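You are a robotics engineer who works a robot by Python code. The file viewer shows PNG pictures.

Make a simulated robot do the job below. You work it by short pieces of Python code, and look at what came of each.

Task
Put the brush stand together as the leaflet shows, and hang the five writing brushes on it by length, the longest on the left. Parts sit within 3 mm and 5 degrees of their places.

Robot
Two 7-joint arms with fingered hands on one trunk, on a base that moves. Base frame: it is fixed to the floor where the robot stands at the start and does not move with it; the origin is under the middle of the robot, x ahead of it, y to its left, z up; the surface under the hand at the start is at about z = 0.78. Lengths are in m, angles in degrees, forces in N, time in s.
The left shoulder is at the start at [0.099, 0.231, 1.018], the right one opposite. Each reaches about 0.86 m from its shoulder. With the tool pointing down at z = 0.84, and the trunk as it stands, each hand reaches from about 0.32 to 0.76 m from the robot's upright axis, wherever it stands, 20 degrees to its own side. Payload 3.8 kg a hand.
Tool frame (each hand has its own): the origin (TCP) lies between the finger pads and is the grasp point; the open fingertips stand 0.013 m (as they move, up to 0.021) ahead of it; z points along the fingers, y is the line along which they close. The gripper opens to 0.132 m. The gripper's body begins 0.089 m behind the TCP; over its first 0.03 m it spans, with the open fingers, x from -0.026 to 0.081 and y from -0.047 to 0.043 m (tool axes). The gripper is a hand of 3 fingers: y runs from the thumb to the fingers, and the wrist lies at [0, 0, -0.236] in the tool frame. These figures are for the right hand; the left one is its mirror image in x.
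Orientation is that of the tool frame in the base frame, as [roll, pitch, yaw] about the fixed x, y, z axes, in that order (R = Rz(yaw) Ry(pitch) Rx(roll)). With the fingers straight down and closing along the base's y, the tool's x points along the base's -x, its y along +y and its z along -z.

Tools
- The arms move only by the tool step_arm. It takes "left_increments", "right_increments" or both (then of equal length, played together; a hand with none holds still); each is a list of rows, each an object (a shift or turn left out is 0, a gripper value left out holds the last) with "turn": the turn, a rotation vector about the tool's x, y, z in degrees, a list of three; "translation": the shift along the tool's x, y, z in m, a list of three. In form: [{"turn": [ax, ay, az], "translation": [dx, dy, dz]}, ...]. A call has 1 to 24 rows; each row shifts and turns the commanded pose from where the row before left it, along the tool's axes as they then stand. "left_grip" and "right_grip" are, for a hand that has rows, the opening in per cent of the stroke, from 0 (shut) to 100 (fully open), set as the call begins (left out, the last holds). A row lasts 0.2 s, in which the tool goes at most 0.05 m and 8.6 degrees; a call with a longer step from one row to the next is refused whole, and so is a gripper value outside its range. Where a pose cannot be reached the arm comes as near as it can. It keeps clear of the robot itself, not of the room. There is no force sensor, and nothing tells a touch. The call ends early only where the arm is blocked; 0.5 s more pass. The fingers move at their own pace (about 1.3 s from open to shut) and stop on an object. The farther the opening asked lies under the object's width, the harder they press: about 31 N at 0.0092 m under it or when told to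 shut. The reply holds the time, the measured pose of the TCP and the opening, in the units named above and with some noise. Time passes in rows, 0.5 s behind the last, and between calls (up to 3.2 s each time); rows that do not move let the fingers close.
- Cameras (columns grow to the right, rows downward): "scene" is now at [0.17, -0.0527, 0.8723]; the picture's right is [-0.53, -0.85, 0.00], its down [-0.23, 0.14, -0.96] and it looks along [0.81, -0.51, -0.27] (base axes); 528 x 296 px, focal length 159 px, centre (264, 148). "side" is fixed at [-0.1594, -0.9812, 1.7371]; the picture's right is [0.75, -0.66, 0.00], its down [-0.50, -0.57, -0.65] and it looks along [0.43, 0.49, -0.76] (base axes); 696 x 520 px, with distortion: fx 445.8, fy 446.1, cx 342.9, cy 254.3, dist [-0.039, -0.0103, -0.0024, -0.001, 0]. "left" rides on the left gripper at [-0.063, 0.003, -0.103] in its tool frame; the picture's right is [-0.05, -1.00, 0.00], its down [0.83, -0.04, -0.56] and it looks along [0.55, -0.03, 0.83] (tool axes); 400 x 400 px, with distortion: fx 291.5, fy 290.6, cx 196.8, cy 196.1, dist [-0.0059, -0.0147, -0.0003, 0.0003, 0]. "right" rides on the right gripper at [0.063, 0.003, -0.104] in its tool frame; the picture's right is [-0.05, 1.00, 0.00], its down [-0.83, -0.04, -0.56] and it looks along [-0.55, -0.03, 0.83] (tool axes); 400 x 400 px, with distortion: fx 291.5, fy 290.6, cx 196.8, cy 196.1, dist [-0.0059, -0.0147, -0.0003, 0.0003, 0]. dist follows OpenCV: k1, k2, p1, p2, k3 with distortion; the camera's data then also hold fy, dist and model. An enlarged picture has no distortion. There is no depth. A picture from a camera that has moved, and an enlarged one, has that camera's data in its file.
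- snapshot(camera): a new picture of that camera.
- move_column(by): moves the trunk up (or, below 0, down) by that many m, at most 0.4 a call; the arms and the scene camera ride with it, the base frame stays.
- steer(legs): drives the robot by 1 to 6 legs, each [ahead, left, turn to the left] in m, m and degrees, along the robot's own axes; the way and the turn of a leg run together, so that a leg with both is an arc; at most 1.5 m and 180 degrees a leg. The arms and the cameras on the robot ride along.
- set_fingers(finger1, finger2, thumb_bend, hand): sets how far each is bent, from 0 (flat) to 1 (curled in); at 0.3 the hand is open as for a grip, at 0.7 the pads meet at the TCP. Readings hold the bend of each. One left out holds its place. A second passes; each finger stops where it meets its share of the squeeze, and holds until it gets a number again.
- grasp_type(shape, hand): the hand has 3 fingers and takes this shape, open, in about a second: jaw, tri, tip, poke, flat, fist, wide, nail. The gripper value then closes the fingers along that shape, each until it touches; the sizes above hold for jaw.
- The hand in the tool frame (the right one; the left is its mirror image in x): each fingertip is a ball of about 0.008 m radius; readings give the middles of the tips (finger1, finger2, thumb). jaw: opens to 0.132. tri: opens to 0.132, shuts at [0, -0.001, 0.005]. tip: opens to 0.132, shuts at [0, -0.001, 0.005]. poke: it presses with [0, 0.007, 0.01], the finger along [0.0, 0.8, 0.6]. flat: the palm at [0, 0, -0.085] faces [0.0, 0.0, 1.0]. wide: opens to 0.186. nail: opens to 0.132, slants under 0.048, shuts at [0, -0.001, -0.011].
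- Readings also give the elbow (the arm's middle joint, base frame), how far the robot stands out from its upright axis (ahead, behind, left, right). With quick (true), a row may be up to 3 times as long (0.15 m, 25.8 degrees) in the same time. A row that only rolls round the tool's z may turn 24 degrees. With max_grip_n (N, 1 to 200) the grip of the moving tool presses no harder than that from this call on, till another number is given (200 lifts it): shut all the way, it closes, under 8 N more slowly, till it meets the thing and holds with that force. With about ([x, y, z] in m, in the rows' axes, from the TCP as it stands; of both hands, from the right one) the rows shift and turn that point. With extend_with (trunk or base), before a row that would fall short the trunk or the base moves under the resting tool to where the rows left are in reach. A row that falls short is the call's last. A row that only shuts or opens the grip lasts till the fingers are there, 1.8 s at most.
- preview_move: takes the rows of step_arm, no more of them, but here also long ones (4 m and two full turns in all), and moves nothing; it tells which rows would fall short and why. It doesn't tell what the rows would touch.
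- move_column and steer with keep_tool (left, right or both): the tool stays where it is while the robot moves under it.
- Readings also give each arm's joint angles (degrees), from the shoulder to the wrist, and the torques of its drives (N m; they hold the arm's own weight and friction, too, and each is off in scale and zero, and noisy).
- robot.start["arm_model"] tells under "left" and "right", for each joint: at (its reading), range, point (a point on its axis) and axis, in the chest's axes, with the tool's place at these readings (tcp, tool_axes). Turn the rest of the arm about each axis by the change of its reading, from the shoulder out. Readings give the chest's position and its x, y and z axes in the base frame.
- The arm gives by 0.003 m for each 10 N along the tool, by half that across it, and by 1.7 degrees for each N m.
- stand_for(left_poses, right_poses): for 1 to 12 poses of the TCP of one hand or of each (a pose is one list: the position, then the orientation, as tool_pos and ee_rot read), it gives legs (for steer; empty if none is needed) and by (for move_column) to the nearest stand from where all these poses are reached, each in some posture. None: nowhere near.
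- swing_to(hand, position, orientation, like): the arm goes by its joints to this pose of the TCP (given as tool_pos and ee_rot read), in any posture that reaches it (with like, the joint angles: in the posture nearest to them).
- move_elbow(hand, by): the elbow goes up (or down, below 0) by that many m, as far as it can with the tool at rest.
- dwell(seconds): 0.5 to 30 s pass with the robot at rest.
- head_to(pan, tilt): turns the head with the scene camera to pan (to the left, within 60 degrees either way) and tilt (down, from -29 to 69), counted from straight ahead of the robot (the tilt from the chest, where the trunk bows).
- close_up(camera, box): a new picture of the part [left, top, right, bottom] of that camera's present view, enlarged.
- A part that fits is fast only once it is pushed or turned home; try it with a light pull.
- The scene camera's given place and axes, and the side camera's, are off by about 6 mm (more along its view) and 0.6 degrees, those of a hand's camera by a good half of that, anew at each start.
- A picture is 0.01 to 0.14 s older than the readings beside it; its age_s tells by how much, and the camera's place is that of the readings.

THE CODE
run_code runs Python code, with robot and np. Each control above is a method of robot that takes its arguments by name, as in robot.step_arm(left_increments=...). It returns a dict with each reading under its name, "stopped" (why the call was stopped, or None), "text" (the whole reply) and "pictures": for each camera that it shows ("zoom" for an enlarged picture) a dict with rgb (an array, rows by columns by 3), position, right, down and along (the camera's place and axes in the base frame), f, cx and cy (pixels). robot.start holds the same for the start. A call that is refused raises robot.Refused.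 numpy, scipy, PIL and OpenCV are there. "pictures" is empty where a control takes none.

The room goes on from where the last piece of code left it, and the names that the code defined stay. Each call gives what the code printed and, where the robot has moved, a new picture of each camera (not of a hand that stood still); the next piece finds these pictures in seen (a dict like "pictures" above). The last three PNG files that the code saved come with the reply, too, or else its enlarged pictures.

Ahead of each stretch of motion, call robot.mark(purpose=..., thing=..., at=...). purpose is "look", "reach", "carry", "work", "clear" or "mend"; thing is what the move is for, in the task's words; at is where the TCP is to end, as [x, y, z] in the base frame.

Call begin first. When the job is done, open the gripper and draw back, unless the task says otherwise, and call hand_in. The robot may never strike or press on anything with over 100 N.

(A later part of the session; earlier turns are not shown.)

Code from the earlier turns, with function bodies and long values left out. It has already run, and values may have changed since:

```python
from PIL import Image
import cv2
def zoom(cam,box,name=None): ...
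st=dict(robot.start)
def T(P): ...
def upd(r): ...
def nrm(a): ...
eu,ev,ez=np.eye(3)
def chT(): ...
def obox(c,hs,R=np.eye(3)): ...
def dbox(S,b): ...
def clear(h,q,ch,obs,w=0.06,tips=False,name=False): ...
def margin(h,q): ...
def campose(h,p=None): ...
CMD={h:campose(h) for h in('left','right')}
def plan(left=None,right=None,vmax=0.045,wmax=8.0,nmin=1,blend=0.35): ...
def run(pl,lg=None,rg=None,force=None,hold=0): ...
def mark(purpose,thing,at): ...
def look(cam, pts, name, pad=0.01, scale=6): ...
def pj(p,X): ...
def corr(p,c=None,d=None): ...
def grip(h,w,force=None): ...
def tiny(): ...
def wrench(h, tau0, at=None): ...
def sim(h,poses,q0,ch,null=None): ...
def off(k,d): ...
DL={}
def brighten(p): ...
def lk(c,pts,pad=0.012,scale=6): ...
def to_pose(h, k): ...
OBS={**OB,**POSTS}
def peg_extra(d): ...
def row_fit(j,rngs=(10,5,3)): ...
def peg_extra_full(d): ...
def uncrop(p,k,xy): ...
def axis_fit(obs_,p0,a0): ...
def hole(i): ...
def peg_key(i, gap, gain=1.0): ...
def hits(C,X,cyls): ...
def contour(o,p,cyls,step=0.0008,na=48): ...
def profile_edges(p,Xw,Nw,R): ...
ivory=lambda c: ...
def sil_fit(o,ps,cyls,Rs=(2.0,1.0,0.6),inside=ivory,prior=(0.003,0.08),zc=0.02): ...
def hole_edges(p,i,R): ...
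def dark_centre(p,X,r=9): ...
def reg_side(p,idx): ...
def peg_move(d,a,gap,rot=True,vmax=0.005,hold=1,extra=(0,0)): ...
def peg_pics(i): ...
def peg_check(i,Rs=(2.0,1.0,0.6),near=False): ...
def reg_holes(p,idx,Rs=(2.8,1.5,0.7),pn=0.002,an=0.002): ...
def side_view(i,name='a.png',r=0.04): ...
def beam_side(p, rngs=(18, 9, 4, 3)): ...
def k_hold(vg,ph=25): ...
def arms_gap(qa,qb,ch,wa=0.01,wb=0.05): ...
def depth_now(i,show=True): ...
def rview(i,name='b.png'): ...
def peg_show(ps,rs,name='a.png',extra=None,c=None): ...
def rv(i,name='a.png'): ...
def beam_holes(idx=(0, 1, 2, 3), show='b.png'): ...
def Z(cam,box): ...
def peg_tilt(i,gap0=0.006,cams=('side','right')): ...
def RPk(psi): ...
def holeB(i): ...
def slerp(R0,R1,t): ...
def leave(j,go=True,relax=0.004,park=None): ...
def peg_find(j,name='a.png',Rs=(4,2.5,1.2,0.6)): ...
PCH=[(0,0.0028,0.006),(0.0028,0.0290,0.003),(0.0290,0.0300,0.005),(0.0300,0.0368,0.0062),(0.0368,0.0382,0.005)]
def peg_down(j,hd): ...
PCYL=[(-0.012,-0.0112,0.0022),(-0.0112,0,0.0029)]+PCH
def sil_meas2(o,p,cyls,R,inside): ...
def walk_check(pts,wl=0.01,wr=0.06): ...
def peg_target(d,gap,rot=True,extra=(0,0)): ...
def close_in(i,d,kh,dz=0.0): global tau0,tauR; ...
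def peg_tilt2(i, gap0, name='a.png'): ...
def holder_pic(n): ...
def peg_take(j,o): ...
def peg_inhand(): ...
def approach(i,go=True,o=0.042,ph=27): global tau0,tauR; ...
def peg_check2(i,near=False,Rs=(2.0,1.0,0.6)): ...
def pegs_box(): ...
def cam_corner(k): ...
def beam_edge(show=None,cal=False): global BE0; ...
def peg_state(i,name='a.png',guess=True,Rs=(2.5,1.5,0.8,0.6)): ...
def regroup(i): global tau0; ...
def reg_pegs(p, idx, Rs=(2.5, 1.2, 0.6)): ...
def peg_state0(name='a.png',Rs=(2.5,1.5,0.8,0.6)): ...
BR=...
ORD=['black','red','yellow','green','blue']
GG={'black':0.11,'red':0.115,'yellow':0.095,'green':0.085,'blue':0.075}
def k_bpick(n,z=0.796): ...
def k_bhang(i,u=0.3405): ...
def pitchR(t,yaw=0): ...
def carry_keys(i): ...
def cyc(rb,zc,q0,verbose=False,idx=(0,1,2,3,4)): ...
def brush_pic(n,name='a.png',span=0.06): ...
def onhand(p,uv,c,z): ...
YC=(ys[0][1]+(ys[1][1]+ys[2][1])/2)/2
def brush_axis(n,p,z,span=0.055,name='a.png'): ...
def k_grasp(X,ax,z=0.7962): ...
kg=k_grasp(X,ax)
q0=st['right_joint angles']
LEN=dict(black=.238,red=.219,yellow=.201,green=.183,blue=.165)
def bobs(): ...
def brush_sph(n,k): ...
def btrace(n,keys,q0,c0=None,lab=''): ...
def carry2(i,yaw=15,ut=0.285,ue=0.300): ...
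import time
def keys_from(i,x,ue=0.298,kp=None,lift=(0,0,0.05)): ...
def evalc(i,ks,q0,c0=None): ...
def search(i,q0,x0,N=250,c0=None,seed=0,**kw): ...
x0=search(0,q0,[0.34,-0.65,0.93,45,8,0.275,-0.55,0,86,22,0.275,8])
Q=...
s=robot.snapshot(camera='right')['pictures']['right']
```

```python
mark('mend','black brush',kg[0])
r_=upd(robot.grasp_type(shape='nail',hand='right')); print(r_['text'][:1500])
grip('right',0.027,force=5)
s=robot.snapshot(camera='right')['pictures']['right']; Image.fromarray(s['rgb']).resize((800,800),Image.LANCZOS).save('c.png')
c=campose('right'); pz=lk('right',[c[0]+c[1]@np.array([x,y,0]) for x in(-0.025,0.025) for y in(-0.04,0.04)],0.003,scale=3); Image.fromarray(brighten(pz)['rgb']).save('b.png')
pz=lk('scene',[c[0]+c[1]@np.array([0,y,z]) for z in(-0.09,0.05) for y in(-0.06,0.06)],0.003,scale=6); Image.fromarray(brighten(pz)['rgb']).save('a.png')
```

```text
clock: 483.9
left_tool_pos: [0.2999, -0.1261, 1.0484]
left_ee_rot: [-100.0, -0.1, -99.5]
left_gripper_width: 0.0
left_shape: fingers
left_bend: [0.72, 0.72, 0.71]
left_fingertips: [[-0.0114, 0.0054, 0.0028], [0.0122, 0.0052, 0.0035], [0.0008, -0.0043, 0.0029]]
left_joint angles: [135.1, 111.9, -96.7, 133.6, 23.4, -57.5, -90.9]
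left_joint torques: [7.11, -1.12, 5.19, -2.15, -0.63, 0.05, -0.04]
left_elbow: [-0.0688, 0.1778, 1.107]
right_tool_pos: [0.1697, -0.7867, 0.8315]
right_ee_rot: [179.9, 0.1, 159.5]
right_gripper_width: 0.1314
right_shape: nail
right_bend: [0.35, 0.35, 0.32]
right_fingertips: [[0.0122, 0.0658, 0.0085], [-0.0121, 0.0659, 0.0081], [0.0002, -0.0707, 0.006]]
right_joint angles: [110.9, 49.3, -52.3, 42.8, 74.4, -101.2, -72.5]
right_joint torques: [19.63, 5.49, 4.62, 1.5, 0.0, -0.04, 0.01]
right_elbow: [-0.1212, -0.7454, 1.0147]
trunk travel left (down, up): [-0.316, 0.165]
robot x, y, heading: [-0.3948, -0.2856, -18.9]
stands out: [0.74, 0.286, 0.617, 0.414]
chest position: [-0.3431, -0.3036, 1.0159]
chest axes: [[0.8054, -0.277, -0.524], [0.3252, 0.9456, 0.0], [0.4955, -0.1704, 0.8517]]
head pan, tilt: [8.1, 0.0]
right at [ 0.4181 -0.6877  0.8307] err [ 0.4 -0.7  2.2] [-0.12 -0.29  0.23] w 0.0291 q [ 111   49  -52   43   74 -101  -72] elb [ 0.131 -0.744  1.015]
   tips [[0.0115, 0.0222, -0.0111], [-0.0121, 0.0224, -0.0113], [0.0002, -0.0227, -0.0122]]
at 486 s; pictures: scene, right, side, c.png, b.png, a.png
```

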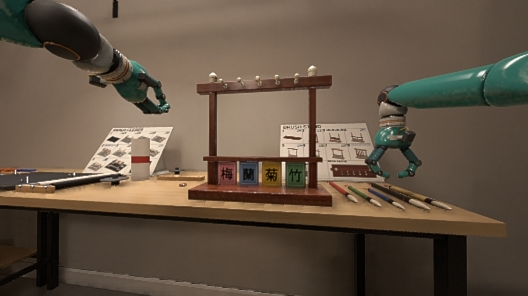

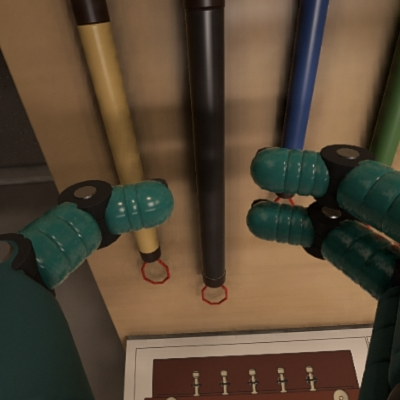

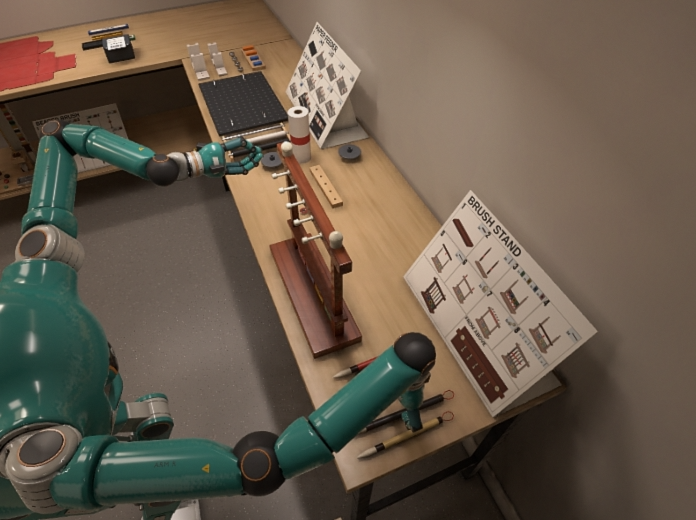

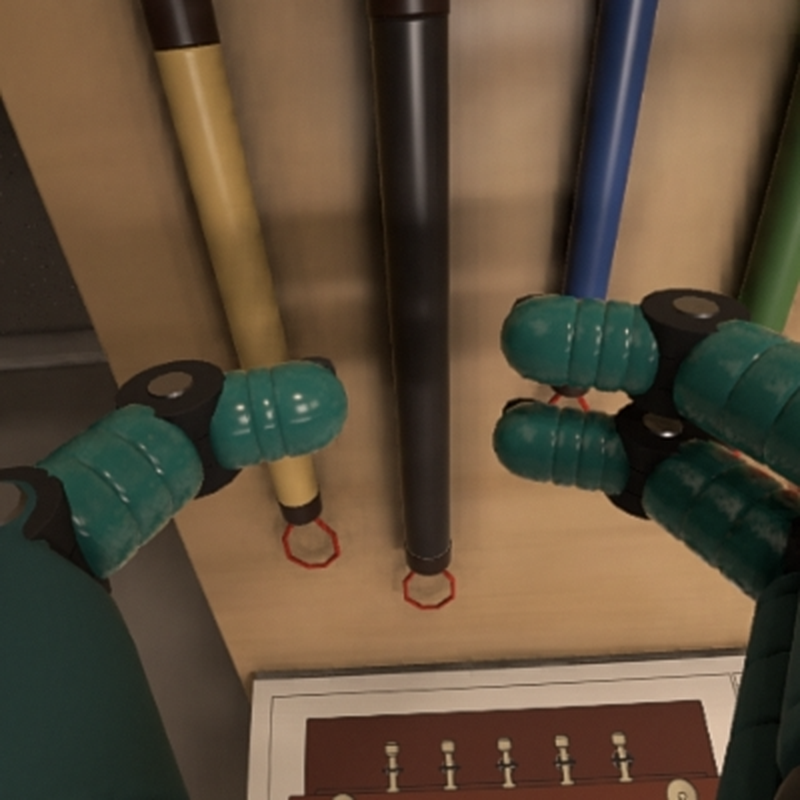

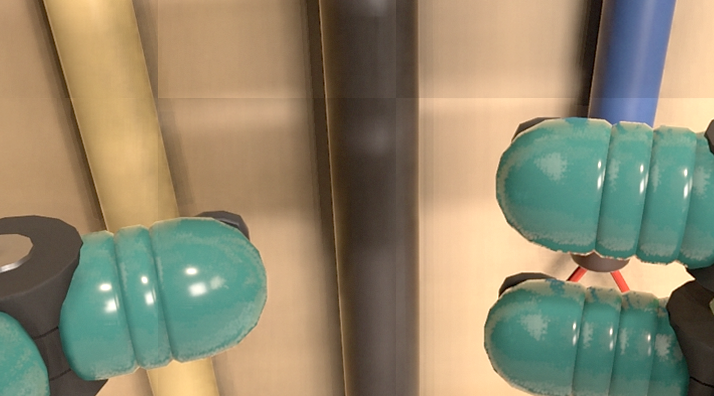

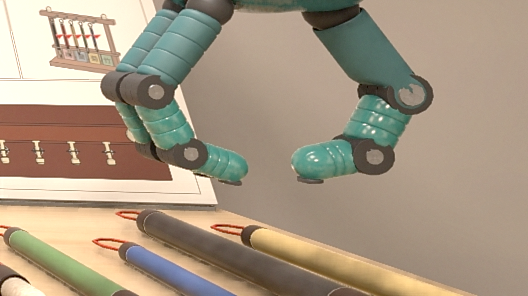

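```python
print(DL)
c=campose('right'); tips=np.array([[0.012,0.0223,-0.0112],[-0.012,0.0223,-0.0112],[0,-0.0227,-0.0122]])@c[1].T+c[0]
pz=lk('scene',[c[0]+np.array([0,y,z]) for z in(0.03,-0.055) for y in(-0.06,0.06)],0.003,scale=6)
im=cv2.resize(brighten(pz)['rgb'],None,fx=3,fy=3,interpolation=cv2.INTER_CUBIC)
q=corr(pz)
def circ(im,p,X,r,s=3,col=(255,255,0)):
    uv=pj(p,X); o=T(corr(p)['position']); d=nrm(X-o); a=nrm(np.cross(d,ez)); b=np.cross(d,a)
    for t in np.arange(0,6.28,0.2):
        w=pj(p,X+r*(a*np.cos(t)+b*np.sin(t))); cv2.circle(im,tuple(int(round((x+0.5)*s-0.5)) for x in np.ravel(w)),1,col,-1)
for t in tips: circ(im,pz,t,0.008)
o=T(q['position'])
for u in np.arange(0.36,0.531,0.005):
    Xa=np.array([u,-0.6838-0.0241*(u-0.419),0.7899]); n_=nrm(np.cross(Xa-o,eu))
    for e in(-0.008,0.008):
        w=pj(pz,Xa+e*n_); cv2.circle(im,tuple(int(round((x+0.5)*3-0.5)) for x in np.ravel(w)),1,(255,0,0),-1)
Image.fromarray(im).save('a.png')
```

```text
{'side': array([ 0.0006,  0.0004, -0.0006, -0.0004, -0.0001, -0.0006]), 'scene': array([-0.0003,  0.0014,  0.0006, -0.0004,  0.0009,  0.0012]), 'left': array([-0.0009, -0.0005, -0.0034,  0.0035,  0.0016, -0.0037])}
at 486 s; pictures: a.png
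```

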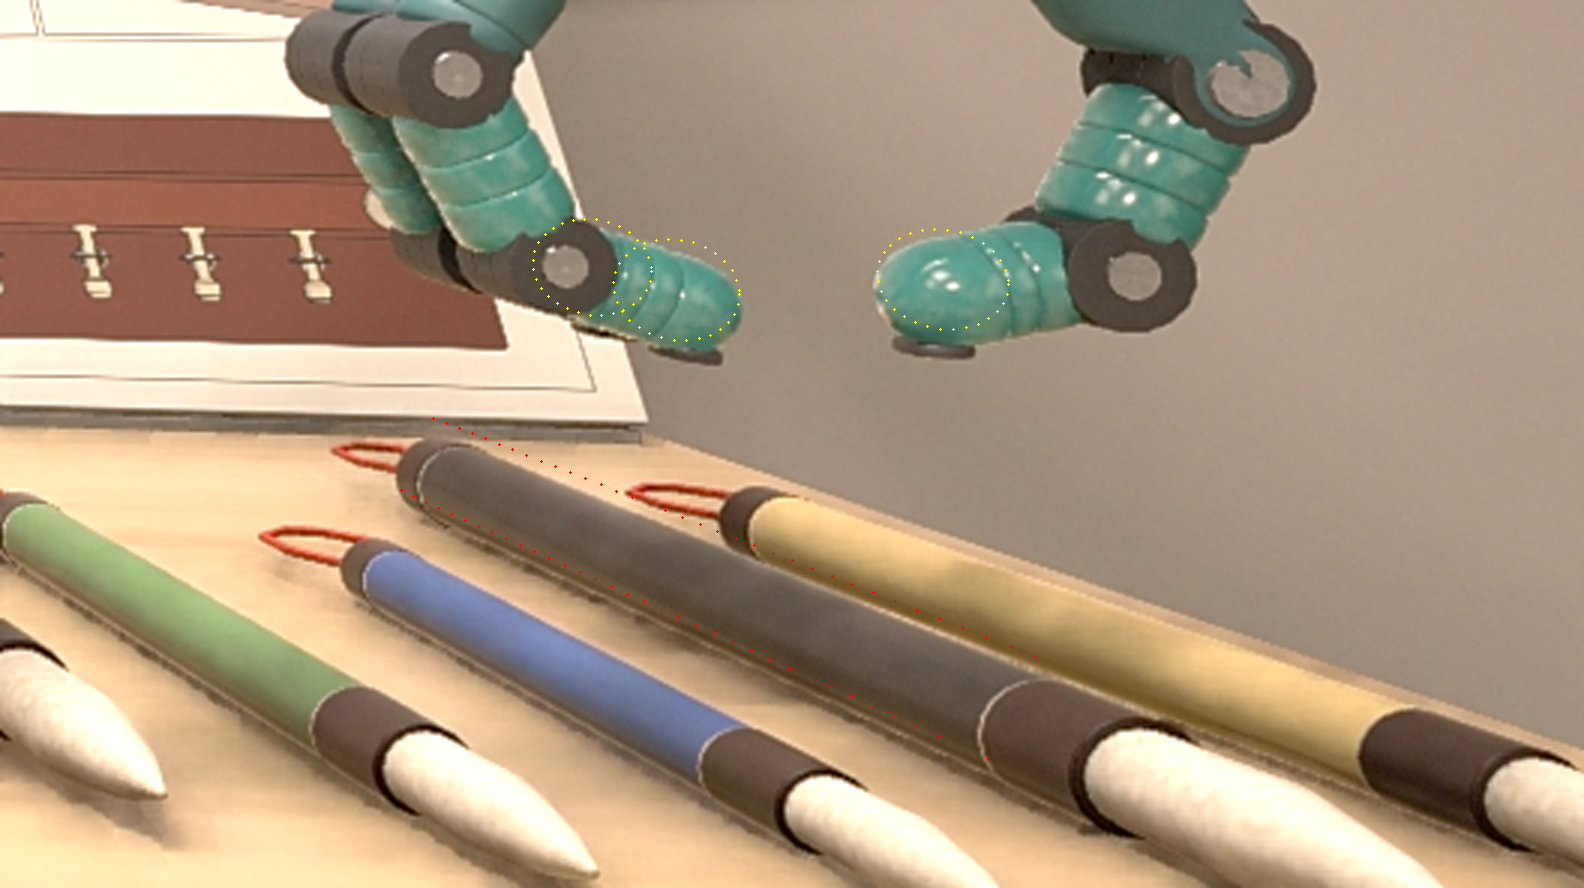

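```python
cl=campose('left')
pz=lk('left',[cl[0]+cl[1]@np.array([x,y,z]) for x in(-0.02,0.02) for y in(-0.03,0.03) for z in(-0.01,0.016)],0.002,scale=4); Image.fromarray(brighten(pz)['rgb']).save('b.png')
pz=lk('scene',[cl[0]+np.array([0,y,z]) for z in(0.04,-0.04) for y in(-0.05,0.05)],0.003,scale=6); Image.fromarray(cv2.resize(brighten(pz)['rgb'],None,fx=2,fy=2,interpolation=cv2.INTER_CUBIC)).save('a.png')
pz=lk('side',[cl[0]+np.array([0,y,z]) for z in(0.04,-0.04) for y in(-0.05,0.05)],0.003,scale=6); Image.fromarray(cv2.resize(brighten(pz)['rgb'],None,fx=2,fy=2,interpolation=cv2.INTER_CUBIC)).save('c.png')
```

```text
at 486 s; pictures: b.png, a.png, c.png
```

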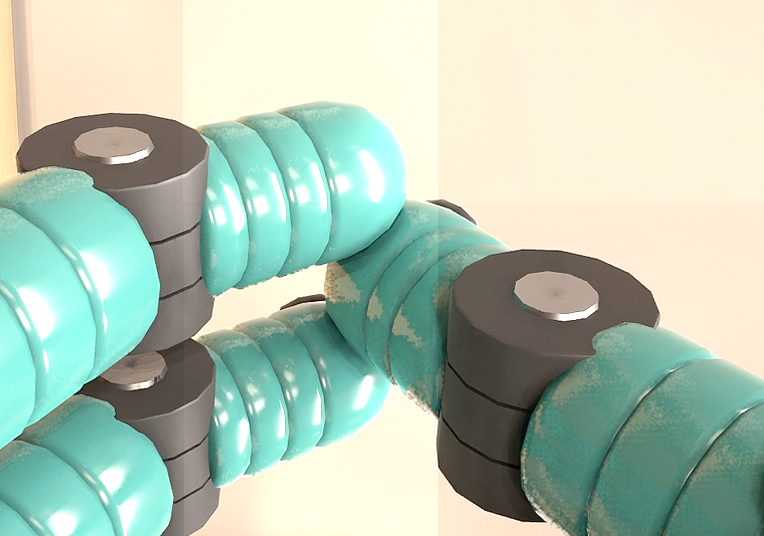

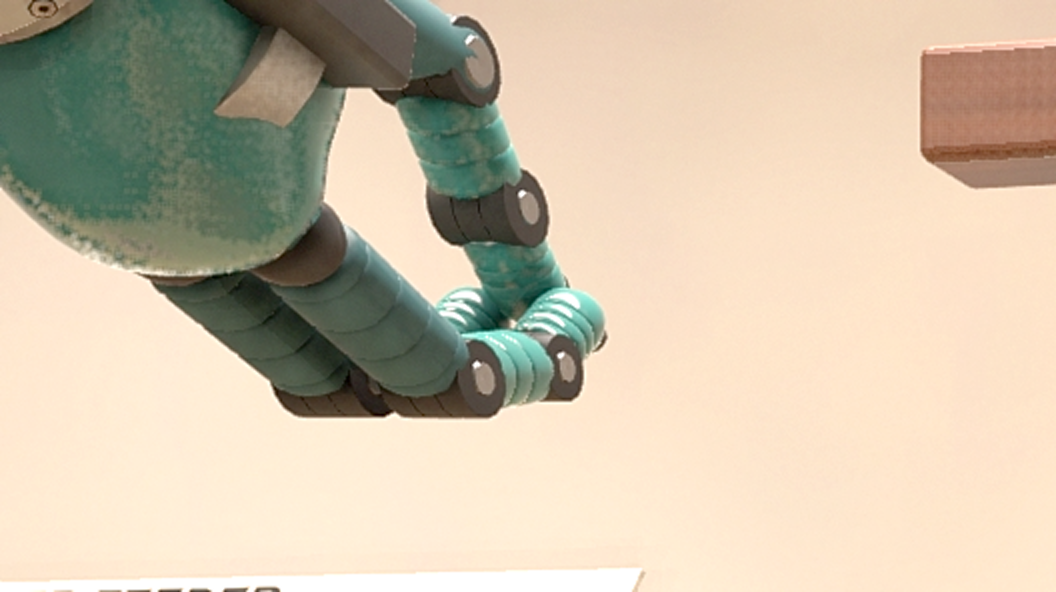

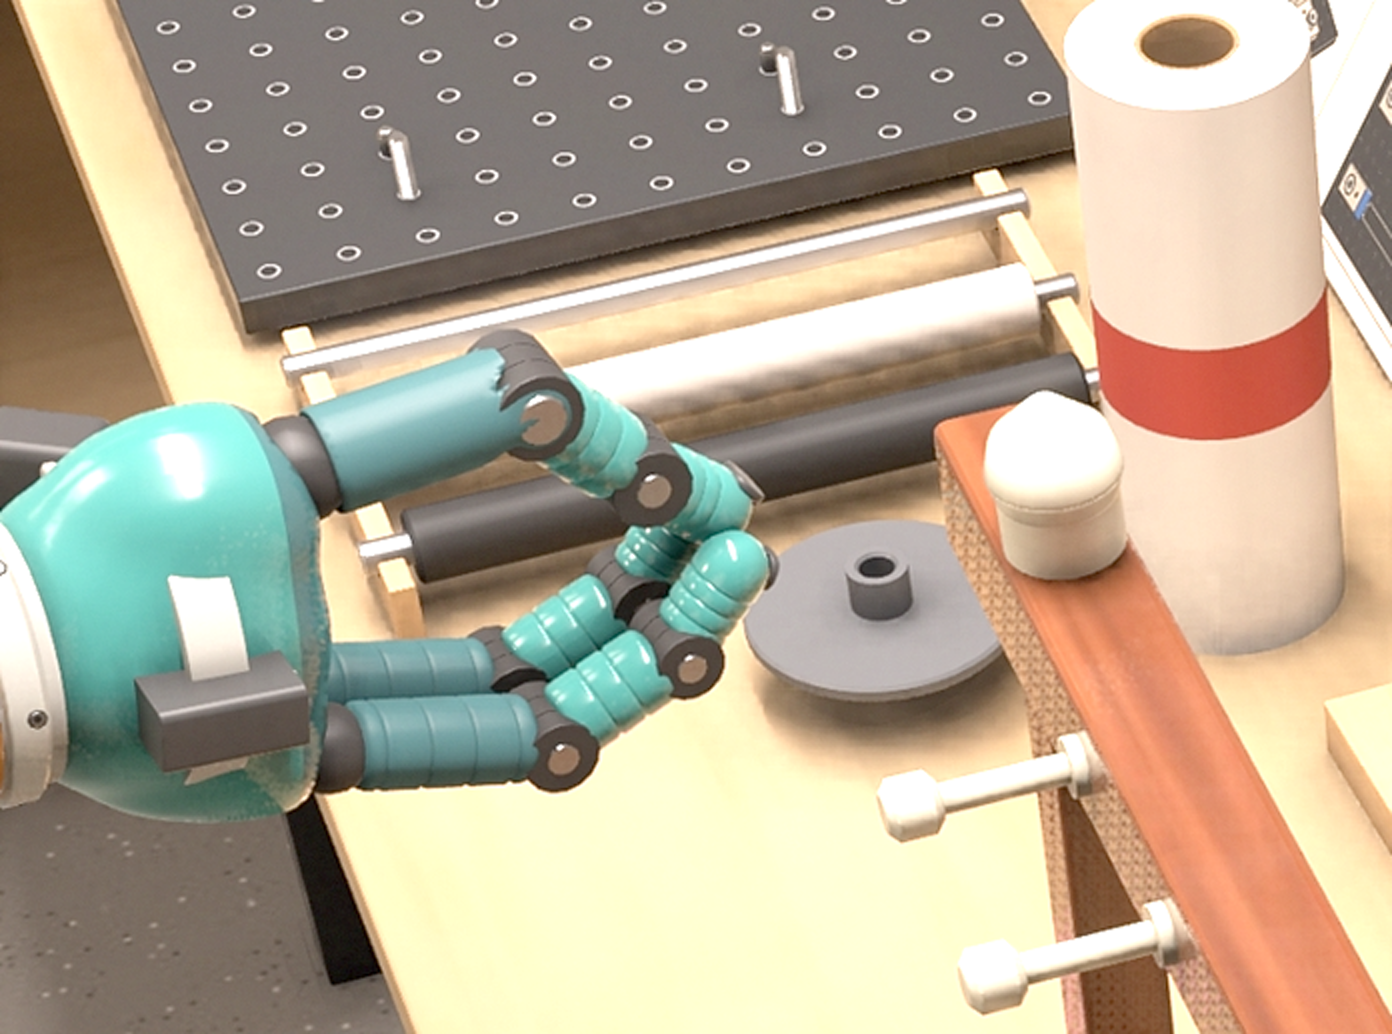

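```python
ZT=0.7787
def brush_pic(n,name='a.png',span=0.06):
    b=BR[n]; c=campose('right'); z=ZT+b['r']; g=k_bpick(n)[0]
    p=look('right',[(g[0]+x,g[1]+y,z) for x in(-span,span) for y in(-0.03,0.03)],'br_r',0.003,scale=4)
    return p,z,c
p,z,c=brush_pic('black'); X,ax,r=brush_axis('black',p,z,name='b.png')
r_=upd(robot.grasp_type(shape='jaw',hand='right'))
grip('right',0.027,force=6)
kg=k_grasp(X,ax,0.7922); cmd=to_pose('right',kg); tau=list(st['right_joint torques'])
run(plan(right=[cmd],vmax=0.014),hold=1)
print(wrench('right',tau), campose('right')[0]-kg[0], st['right_fingertips'])
p,z,c=brush_pic('black'); X2,ax2,r2=brush_axis('black',p,z,span=0.045)
print('axis in tool',(X2-c[0])@c[1],ax2@c[1])
def scene_tips(name='c.png'):
    c=campose('right'); pz=lk('scene',[c[0]+np.array([0,y,z]) for z in(0.03,-0.025) for y in(-0.05,0.05)],0.003,scale=6)
    Image.fromarray(cv2.resize(brighten(pz)['rgb'],None,fx=2,fy=2,interpolation=cv2.INTER_CUBIC)).save(name)
scene_tips()
```

```text
axis v -0.6850 yaw -1.10 r 7.90
right at [ 0.4181 -0.6877  0.8307] err [ 0.4 -0.7  2.2] [-0.12 -0.29  0.23] w 0.0284 q [ 111   49  -52   43   74 -101  -72] elb [ 0.131 -0.744  1.015]
   tips [[0.0118, 0.0206, 0.0049], [-0.012, 0.0197, 0.0048], [0.0, -0.0224, 0.0048]]
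right at [ 0.4176 -0.686   0.7945] err [-1.   0.   4.5] [-0.23 -0.16  0.14] w 0.0279 q [107  48 -53  42  74 -97 -72] elb [ 0.127 -0.742  1.001]
(array([ 0.2, -0.1,  6.5]), array([-0.16, -0.05, -0.06])) [-0.0013  0.0007  0.0023] [[0.0123, 0.0212, 0.0051], [-0.012, 0.0206, 0.0044], [0.0, -0.0224, 0.0048]]
axis v -0.6854 yaw -0.87 r 8.20
axis in tool [-0.0014  0.0006  0.0073] [-1.      0.0056 -0.0023]
at 491 s; pictures: scene, right, side, b.png, a.png, c.png
```

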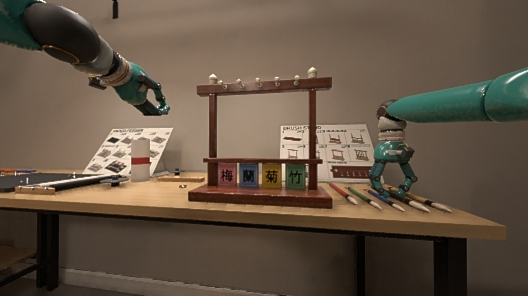

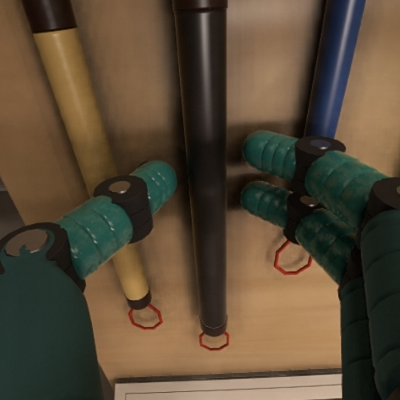

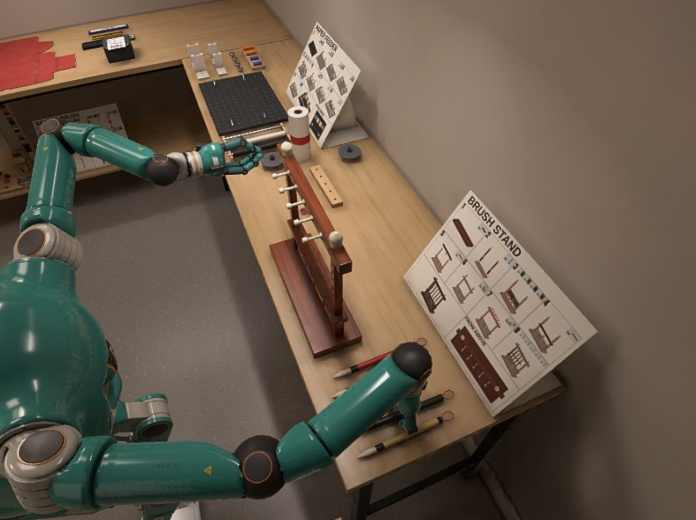

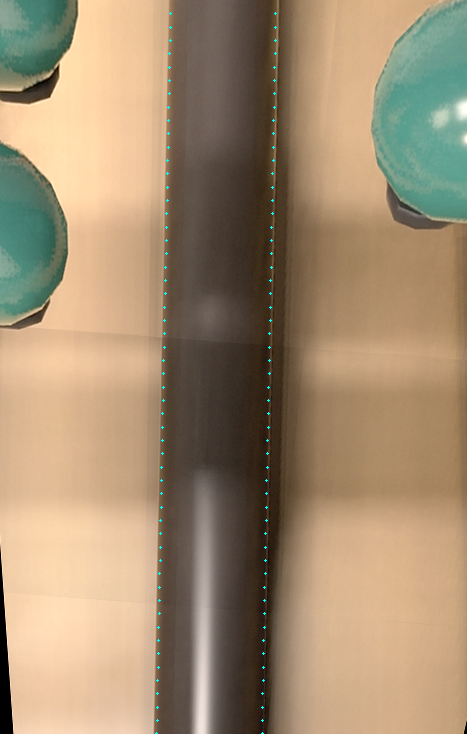

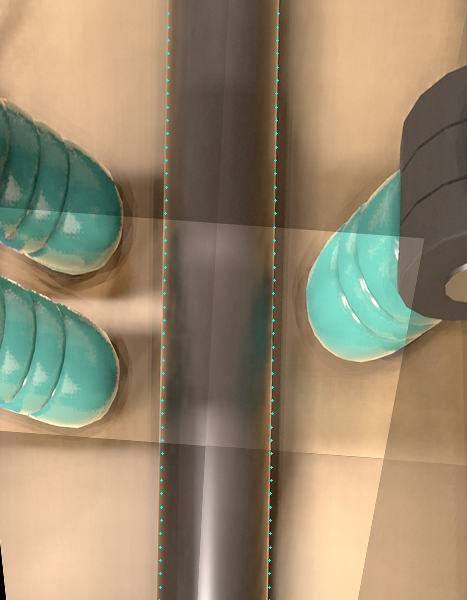

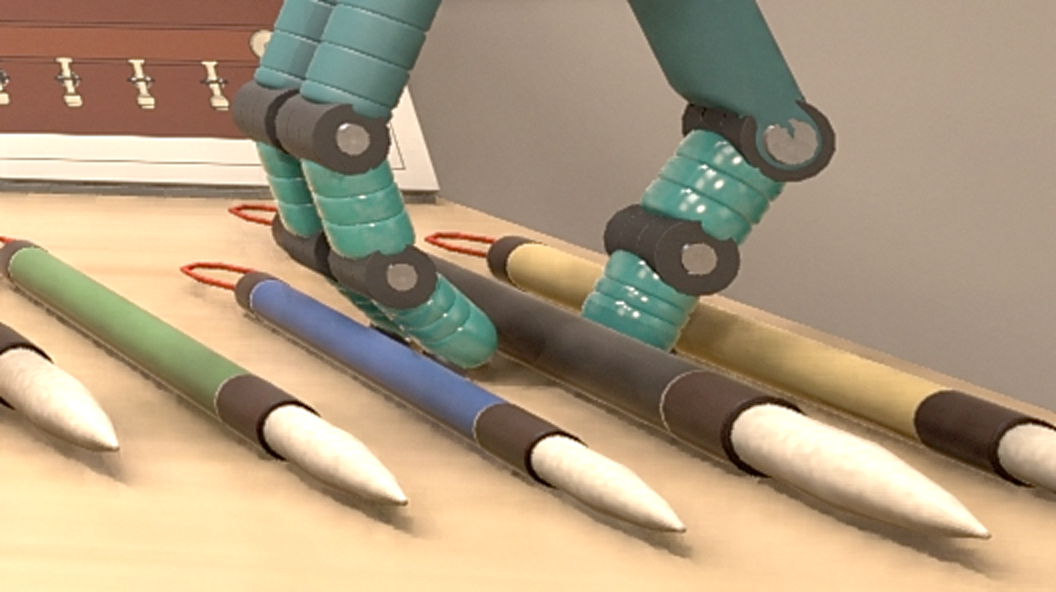

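```python
run(plan(right=[off(CMD['right'],(0,-0.0008,0.0012))]))
print(wrench('right',tau))
grip('right',0.0,force=3)
print(wrench('right',tau))
scene_tips('b.png')
```

```text
right at [ 0.4177 -0.6864  0.7949] err [-0.9  0.3  3.8] [-0.22 -0.14  0.17] w 0.0258 q [107  48 -53  42  74 -97 -73] elb [ 0.127 -0.742  1.001]
(array([0.1, 0.1, 4.8]), array([0.01, 0.08, 0.02]))
right at [ 0.4192 -0.6879  0.7956] err [ 0.6 -1.1  4.4] [-0.45 -0.17  0.04] w 0.0112 q [107  48 -53  42  74 -98 -73] elb [ 0.127 -0.742  1.001]
   tips [[0.013, 0.0155, 0.0068], [-0.0131, 0.0154, 0.006], [-0.0001, -0.0154, 0.005]]
(array([ 0.2, -1.6,  6.3]), array([-0.2 , -0.04,  0.01]))
at 492 s; pictures: scene, right, side, b.png
```

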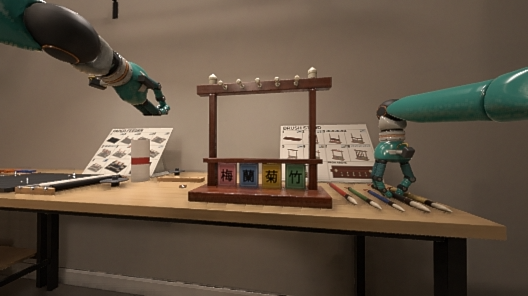

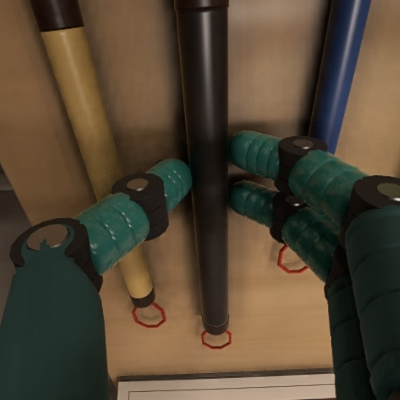

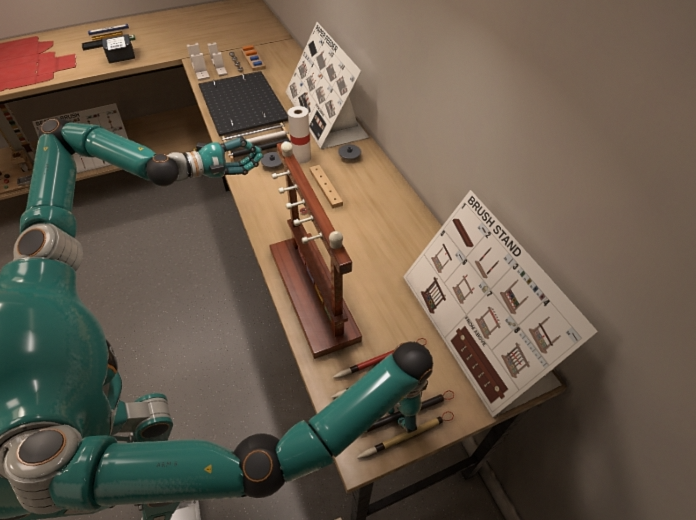

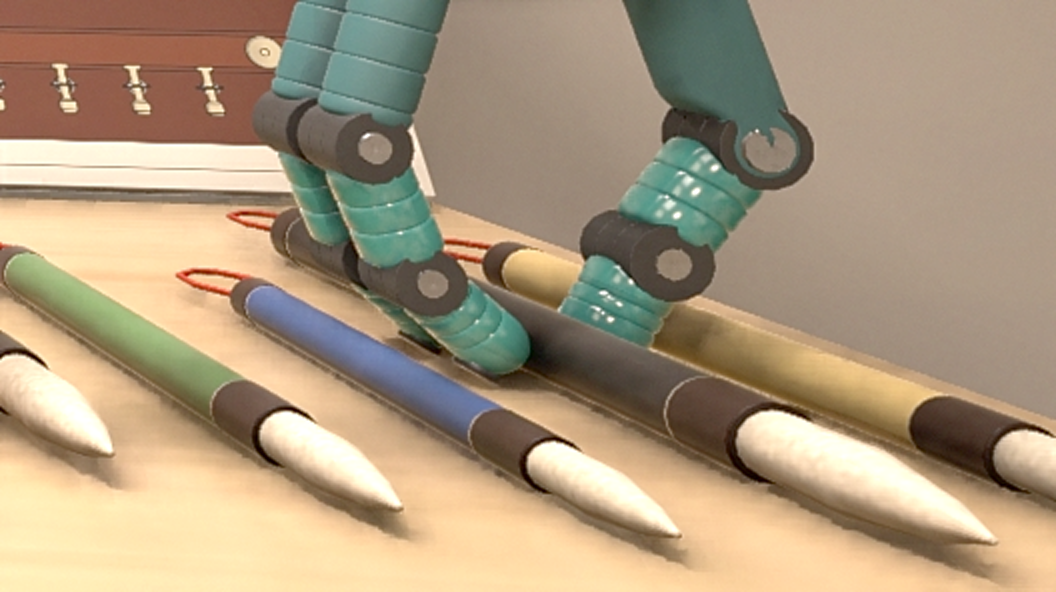

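```python
run(plan(right=[off(CMD['right'],(0,0,0.012))],vmax=0.004))
print(st['right_fingertips'],st['right_bend'],wrench('right',tau))
scene_tips('b.png')
```

```text
right at [ 0.4213 -0.687   0.8056] err [ 2.7 -0.3  2.5] [-0.22 -0.04  0.06] w 0.0125 q [109  48 -53  41  74 -98 -73] elb [ 0.129 -0.739  1.006]
[[0.0123, 0.0151, 0.0051], [-0.012, 0.0151, 0.0056], [-0.0004, -0.0148, 0.0046]] [0.66, 0.66, 0.67] (array([-0.1,  0.3,  0.1]), array([-0.02, -0.09, -0.05]))
at 494 s; pictures: scene, right, side, b.png
```

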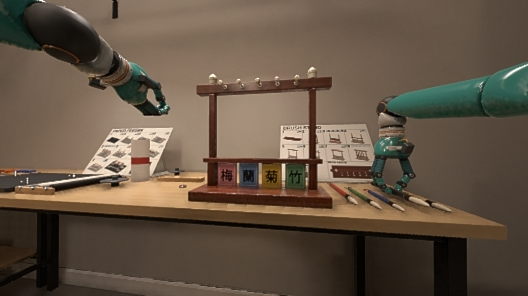

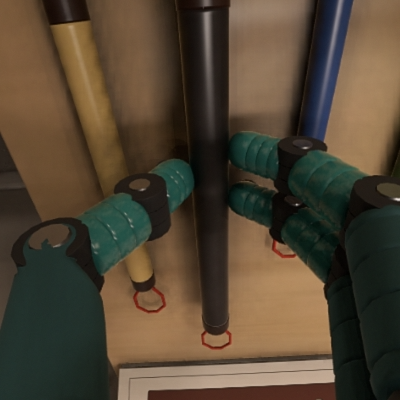

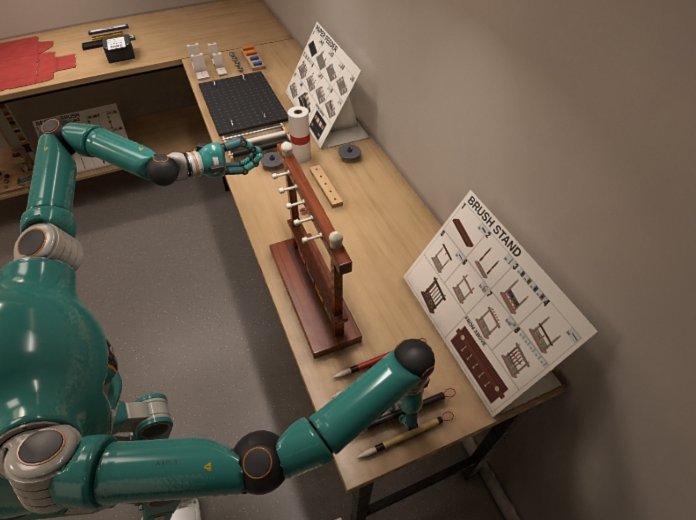

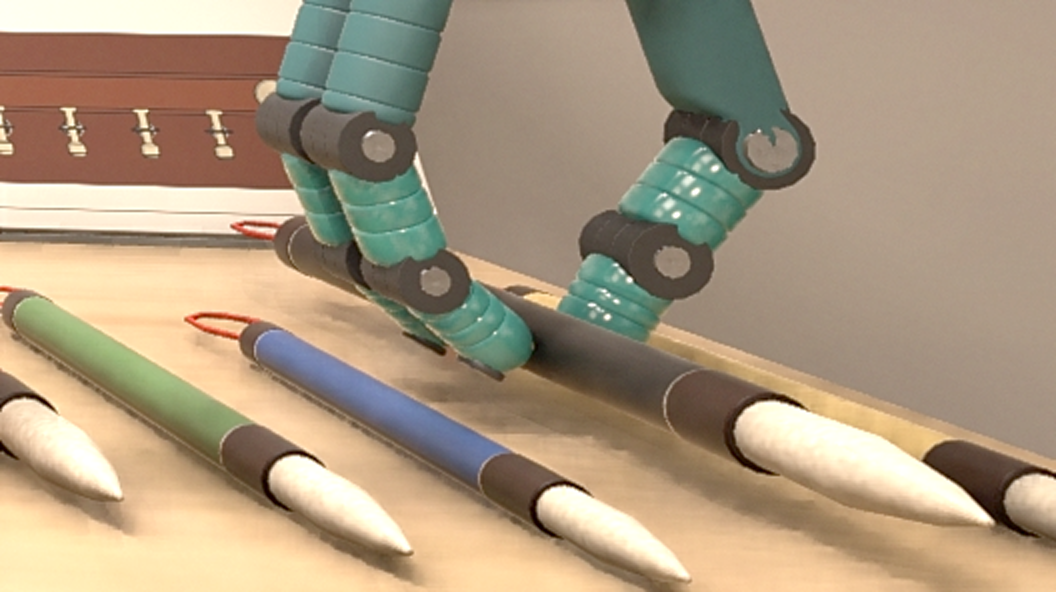

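```python
def inhand_pics():
    a=zoom('right',[170,300,260,390])['rgb']; b=zoom('right',[160,0,250,90])['rgb']; c_=zoom('right',[160,120,260,220])['rgb']; return [a,b,c_]
A0=inhand_pics(); s0=zoom('scene',[372,165,460,214.3])['rgb']
upd(robot.dwell(seconds=3.0))
A1=inhand_pics(); s1=zoom('scene',[372,165,460,214.3])['rgb']
print(st['right_fingertips'],st['right_gripper_width'],st['right_bend'])
g=lambda x:np.clip((x/255.)**0.6*300,0,255).astype(np.uint8)
mix=lambda a,b:np.dstack([g(a).mean(2),g(b).mean(2),g(b).mean(2)]).astype(np.uint8)
Image.fromarray(np.vstack([np.hstack([g(a) for a in A1]),np.hstack([mix(a,b) for a,b in zip(A0,A1)])])).save('a.png')
Image.fromarray(cv2.resize(mix(s0,s1),None,fx=2,fy=2)).save('b.png')
```

```text
[[0.0123, 0.0151, 0.0051], [-0.012, 0.0151, 0.0056], [-0.0004, -0.0148, 0.0046]] 0.0125 [0.66, 0.66, 0.67]
at 497 s; pictures: scene, side, a.png, b.png
```

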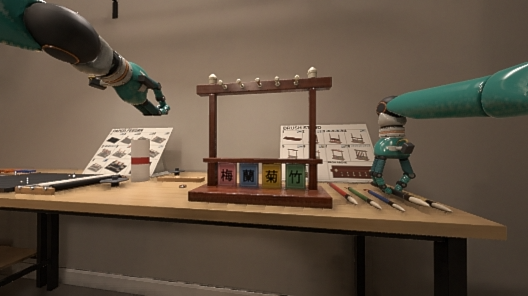

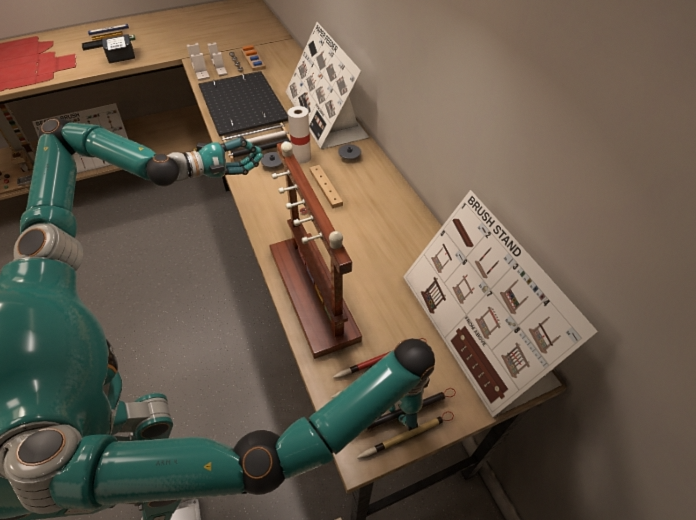

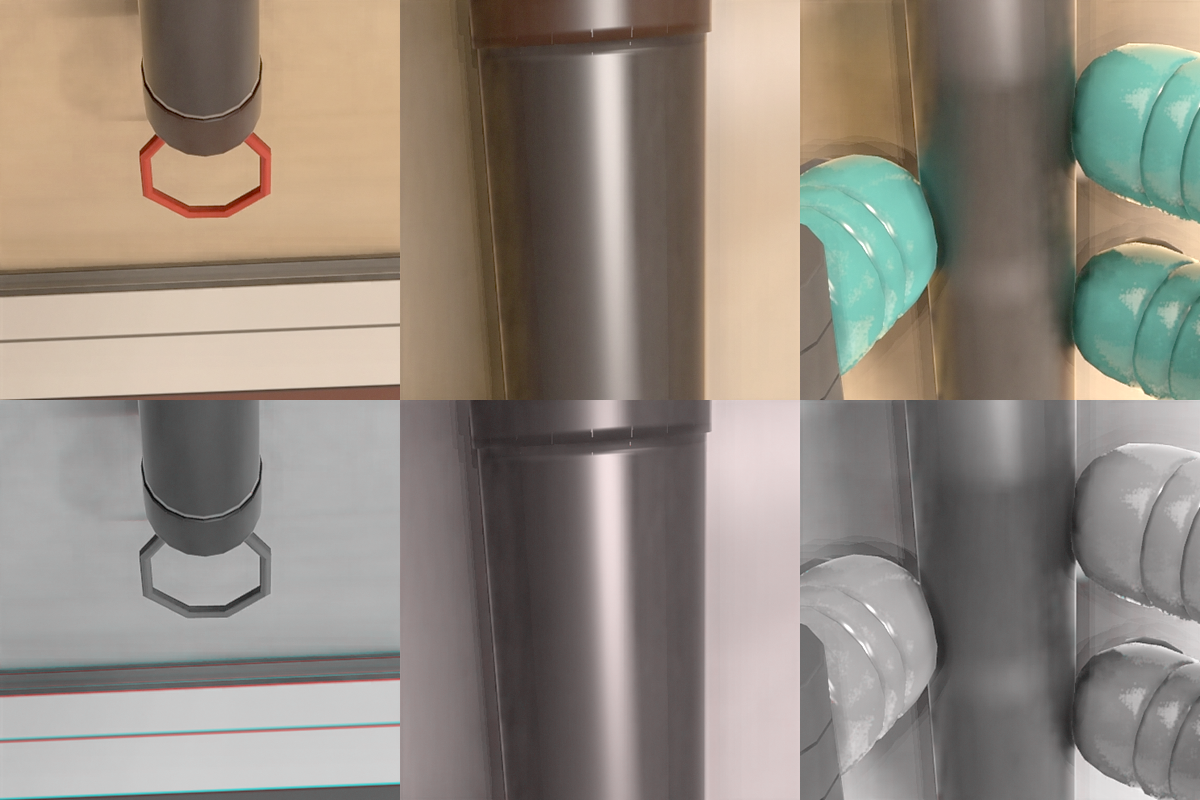

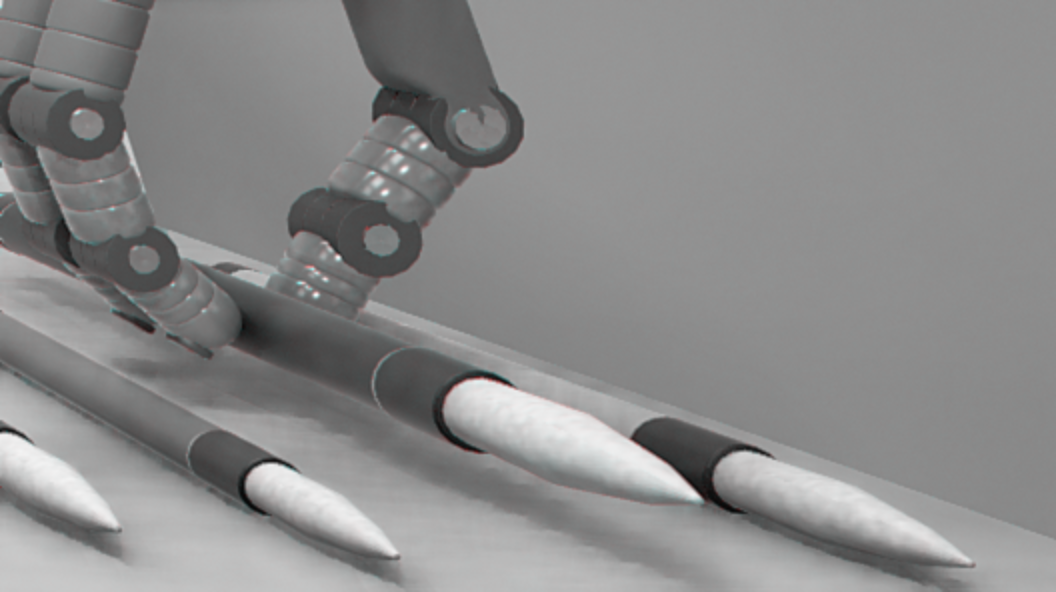

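```python
def search(i,q0,x0,N=250,c0=None,seed=0,cl=0.021,**kw):
    rng=np.random.default_rng(seed); sd=np.array([.012,.012,.010,5,4,.004,.012,.006,3,4,.003,3])
    def cost(x):
        if x[8]>90 or x[5]<0.272 or x[10]<0.272: return 1e9
        bs,mg,jump,n,Q=evalc(i,keys_from(i,x,**kw),q0,c0)
        return max(0,cl-bs)*1000*0.8+max(0,3.5-mg)*1.5+max(0,jump-16)*0.3+n*0.25+0.02*abs(x[9])+0.02*abs(x[4])+0.004*np.abs(np.diff(Q,axis=0)).sum()+30*abs(x[7])
    x=np.array(x0,float); c=cost(x); t0=time.time()
    for it in range(N):
        y=x+sd*rng.normal(size=len(x))*(rng.random(len(x))<0.4); cy=cost(y)
        if cy<c: x,c=y,cy
        if time.time()-t0>40: break
    r=evalc(i,keys_from(i,x,**kw),q0,c0); print(it,list(np.round(x,3)),round(c,2),r[:4]); return x
q0=st['right_joint angles']
x0=search(0,q0,[0.358,-0.68,0.96,40,-4,0.275,-0.49,-0.025,84,8,0.273,14])
Q=btrace('black',keys_from(0,x0),q0); print(Q.round().astype(int))
tiny()
```

```text
249 [np.float64(0.377), np.float64(-0.674), np.float64(0.963), np.float64(31.047), np.float64(-7.365), np.float64(0.273), np.float64(-0.493), np.float64(-0.026), np.float64(84.351), np.float64(-0.253), np.float64(0.275), np.float64(11.092)] 8.04 (np.float64(0.021280856619742466), np.float64(4.114355447640548), np.float64(16.165032776272987), 20)
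 20 rows; arm 64 lying 0 ; brush [(52, 'lying'), (66, 'lying'), (76, 'lying'), (76, 'lying'), (67, 'lying'), (55, 'lying'), (46, 'lying'), (38, 'lying'), (23, 'stand'), (29, 'base'), (28, 'base'), (21, 'pegro'), (24, 'pegro'), (26, 'pegro'), (28, 'pegro'), (24, 'pegro'), (12, 'pegro'), (7, 'pegro')]
   j4max 140.0 j6min -110.0 margin 4 jump 16.0 qend [ 115.    4.  -74.   85.  -11. -105.   -3.]
[[ 110   49  -53   43   75 -100  -73]
 [ 110   54  -51   54   75 -102  -66]
 [ 107   61  -48   70   75 -100  -56]
 [ 106   66  -46   82   73  -98  -48]
 [ 105   70  -44   93   70  -96  -41]
 [ 103   73  -43  104   66  -93  -33]
 [ 101   74  -43  114   59  -91  -25]
 [  99   73  -45  124   50  -91  -17]
 [  98   70  -48  131   39  -94  -11]
 [  98   66  -53  137   26  -98   -6]
 [  98   61  -59  140   12 -103   -4]
 [  99   54  -65  140    2 -107   -3]
 [ 100   48  -69  137   -5 -110   -3]
 [ 103   41  -72  133   -9 -110   -4]
 [ 105   35  -73  128  -10 -110   -4]
 [ 107   29  -74  121  -10 -108   -4]
 [ 109   23  -74  115  -11 -105   -4]
 [ 112   16  -74  105  -11 -104   -4]
 [ 114    8  -74   92  -11 -105   -3]
 [ 115    4  -74   85  -11 -105   -3]]
at 497 s; pictures: z.png
```

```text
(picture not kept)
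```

```python
ks=keys_from(0,x0)
for vm in (0.036,0.038,0.040,0.042):
    pl=plan(right=ks,vmax=vm,wmax=vm*178)
    if len(pl['right'])<=23: break
print(vm,len(pl['right']),arms_gap(st['left_joint angles'],Q[-1],chT()))
mark('carry','black brush',k_bhang(0)[0])
run(pl,hold=1); print(st['right_fingertips'])
s=robot.snapshot(camera='right')['pictures']['right']; Image.fromarray(s['rgb']).resize((800,800),Image.LANCZOS).save('c.png')
```

```text
0.04 23 0.07937076356045385
right at [ 0.2983 -0.2001  0.977 ] err [0.3 0.  0.5] [ 0.05 -0.15  0.09] w 0.0114 q [ 116    4  -74   86  -10 -105   -2] elb [ 0.11  -0.495  0.967]
[[0.0121, 0.0141, 0.0049], [-0.012, 0.0151, 0.0056], [-0.0003, -0.015, 0.0049]]
at 502 s; pictures: scene, right, side, c.png
```

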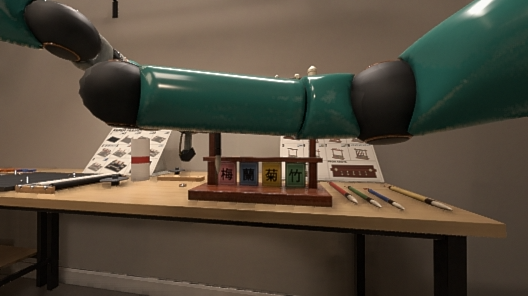

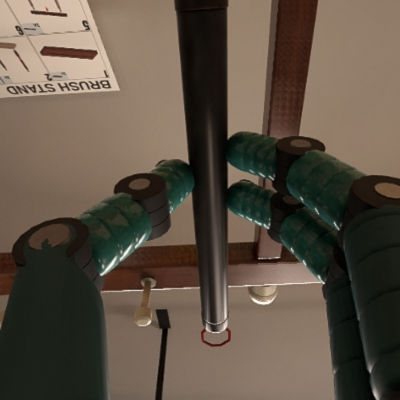

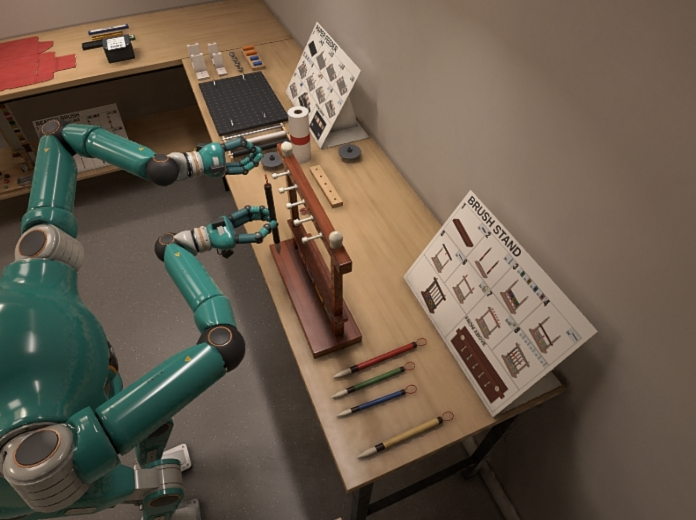

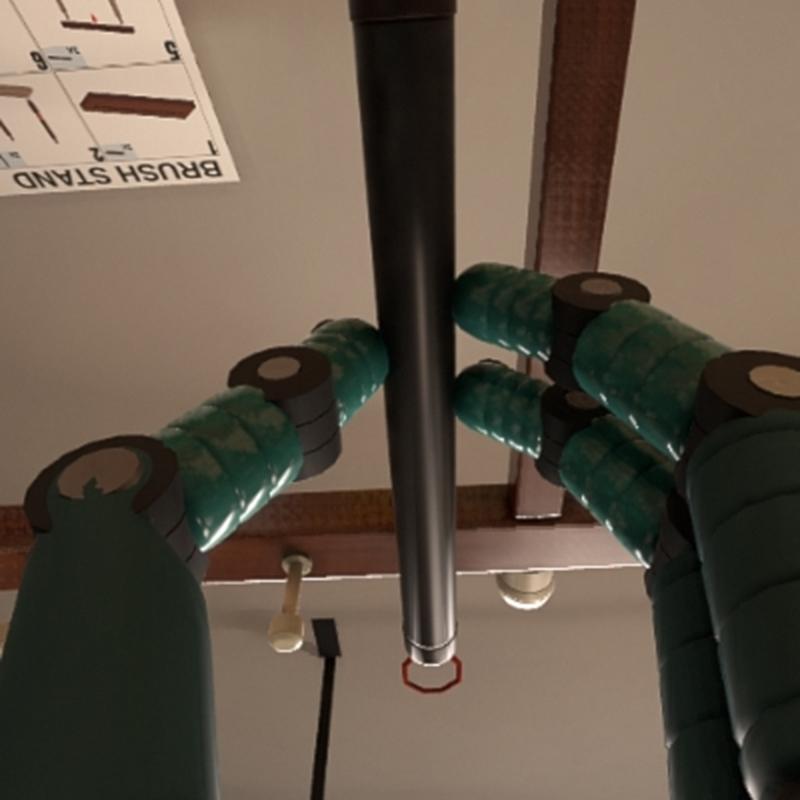

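```python
print(PCH,PCYL); print(holeB(0),holeB(1))
c=campose('right'); L0=c[0]+c[1]@np.array([-GG['black']-0.0175,YC,0.007]); print(L0)
ps=lk('side',[L0+(0,0,0.02),L0-(0,0,0.04),holeB(0),holeB(1),holeB(1)-(0.04,0,0)],0.012)
Image.fromarray(cv2.resize(brighten(ps)['rgb'],None,fx=2,fy=2,interpolation=cv2.INTER_CUBIC)).save('a.png')
pr=lk('right',[L0+(0,0.02,0.02),L0-(0,0,0.03),holeB(0),holeB(1),holeB(1)-(0.04,0.01,0)],0.008,scale=6)
Image.fromarray(brighten(pr)['rgb']).save('b.png')
```

```text
[(0, 0.0028, 0.006), (0.0028, 0.029, 0.003), (0.029, 0.03, 0.005), (0.03, 0.0368, 0.0062), (0.0368, 0.0382, 0.005)] [(-0.012, -0.0112, 0.0022), (-0.0112, 0, 0.0029), (0, 0.0028, 0.006), (0.0028, 0.029, 0.003), (0.029, 0.03, 0.005), (0.03, 0.0368, 0.0062), (0.0368, 0.0382, 0.005)]
[ 0.3573 -0.2001  1.1037] [ 0.3577 -0.2521  1.1038]
[ 0.305  -0.1986  1.1045]
at 502 s; pictures: a.png, b.png
```

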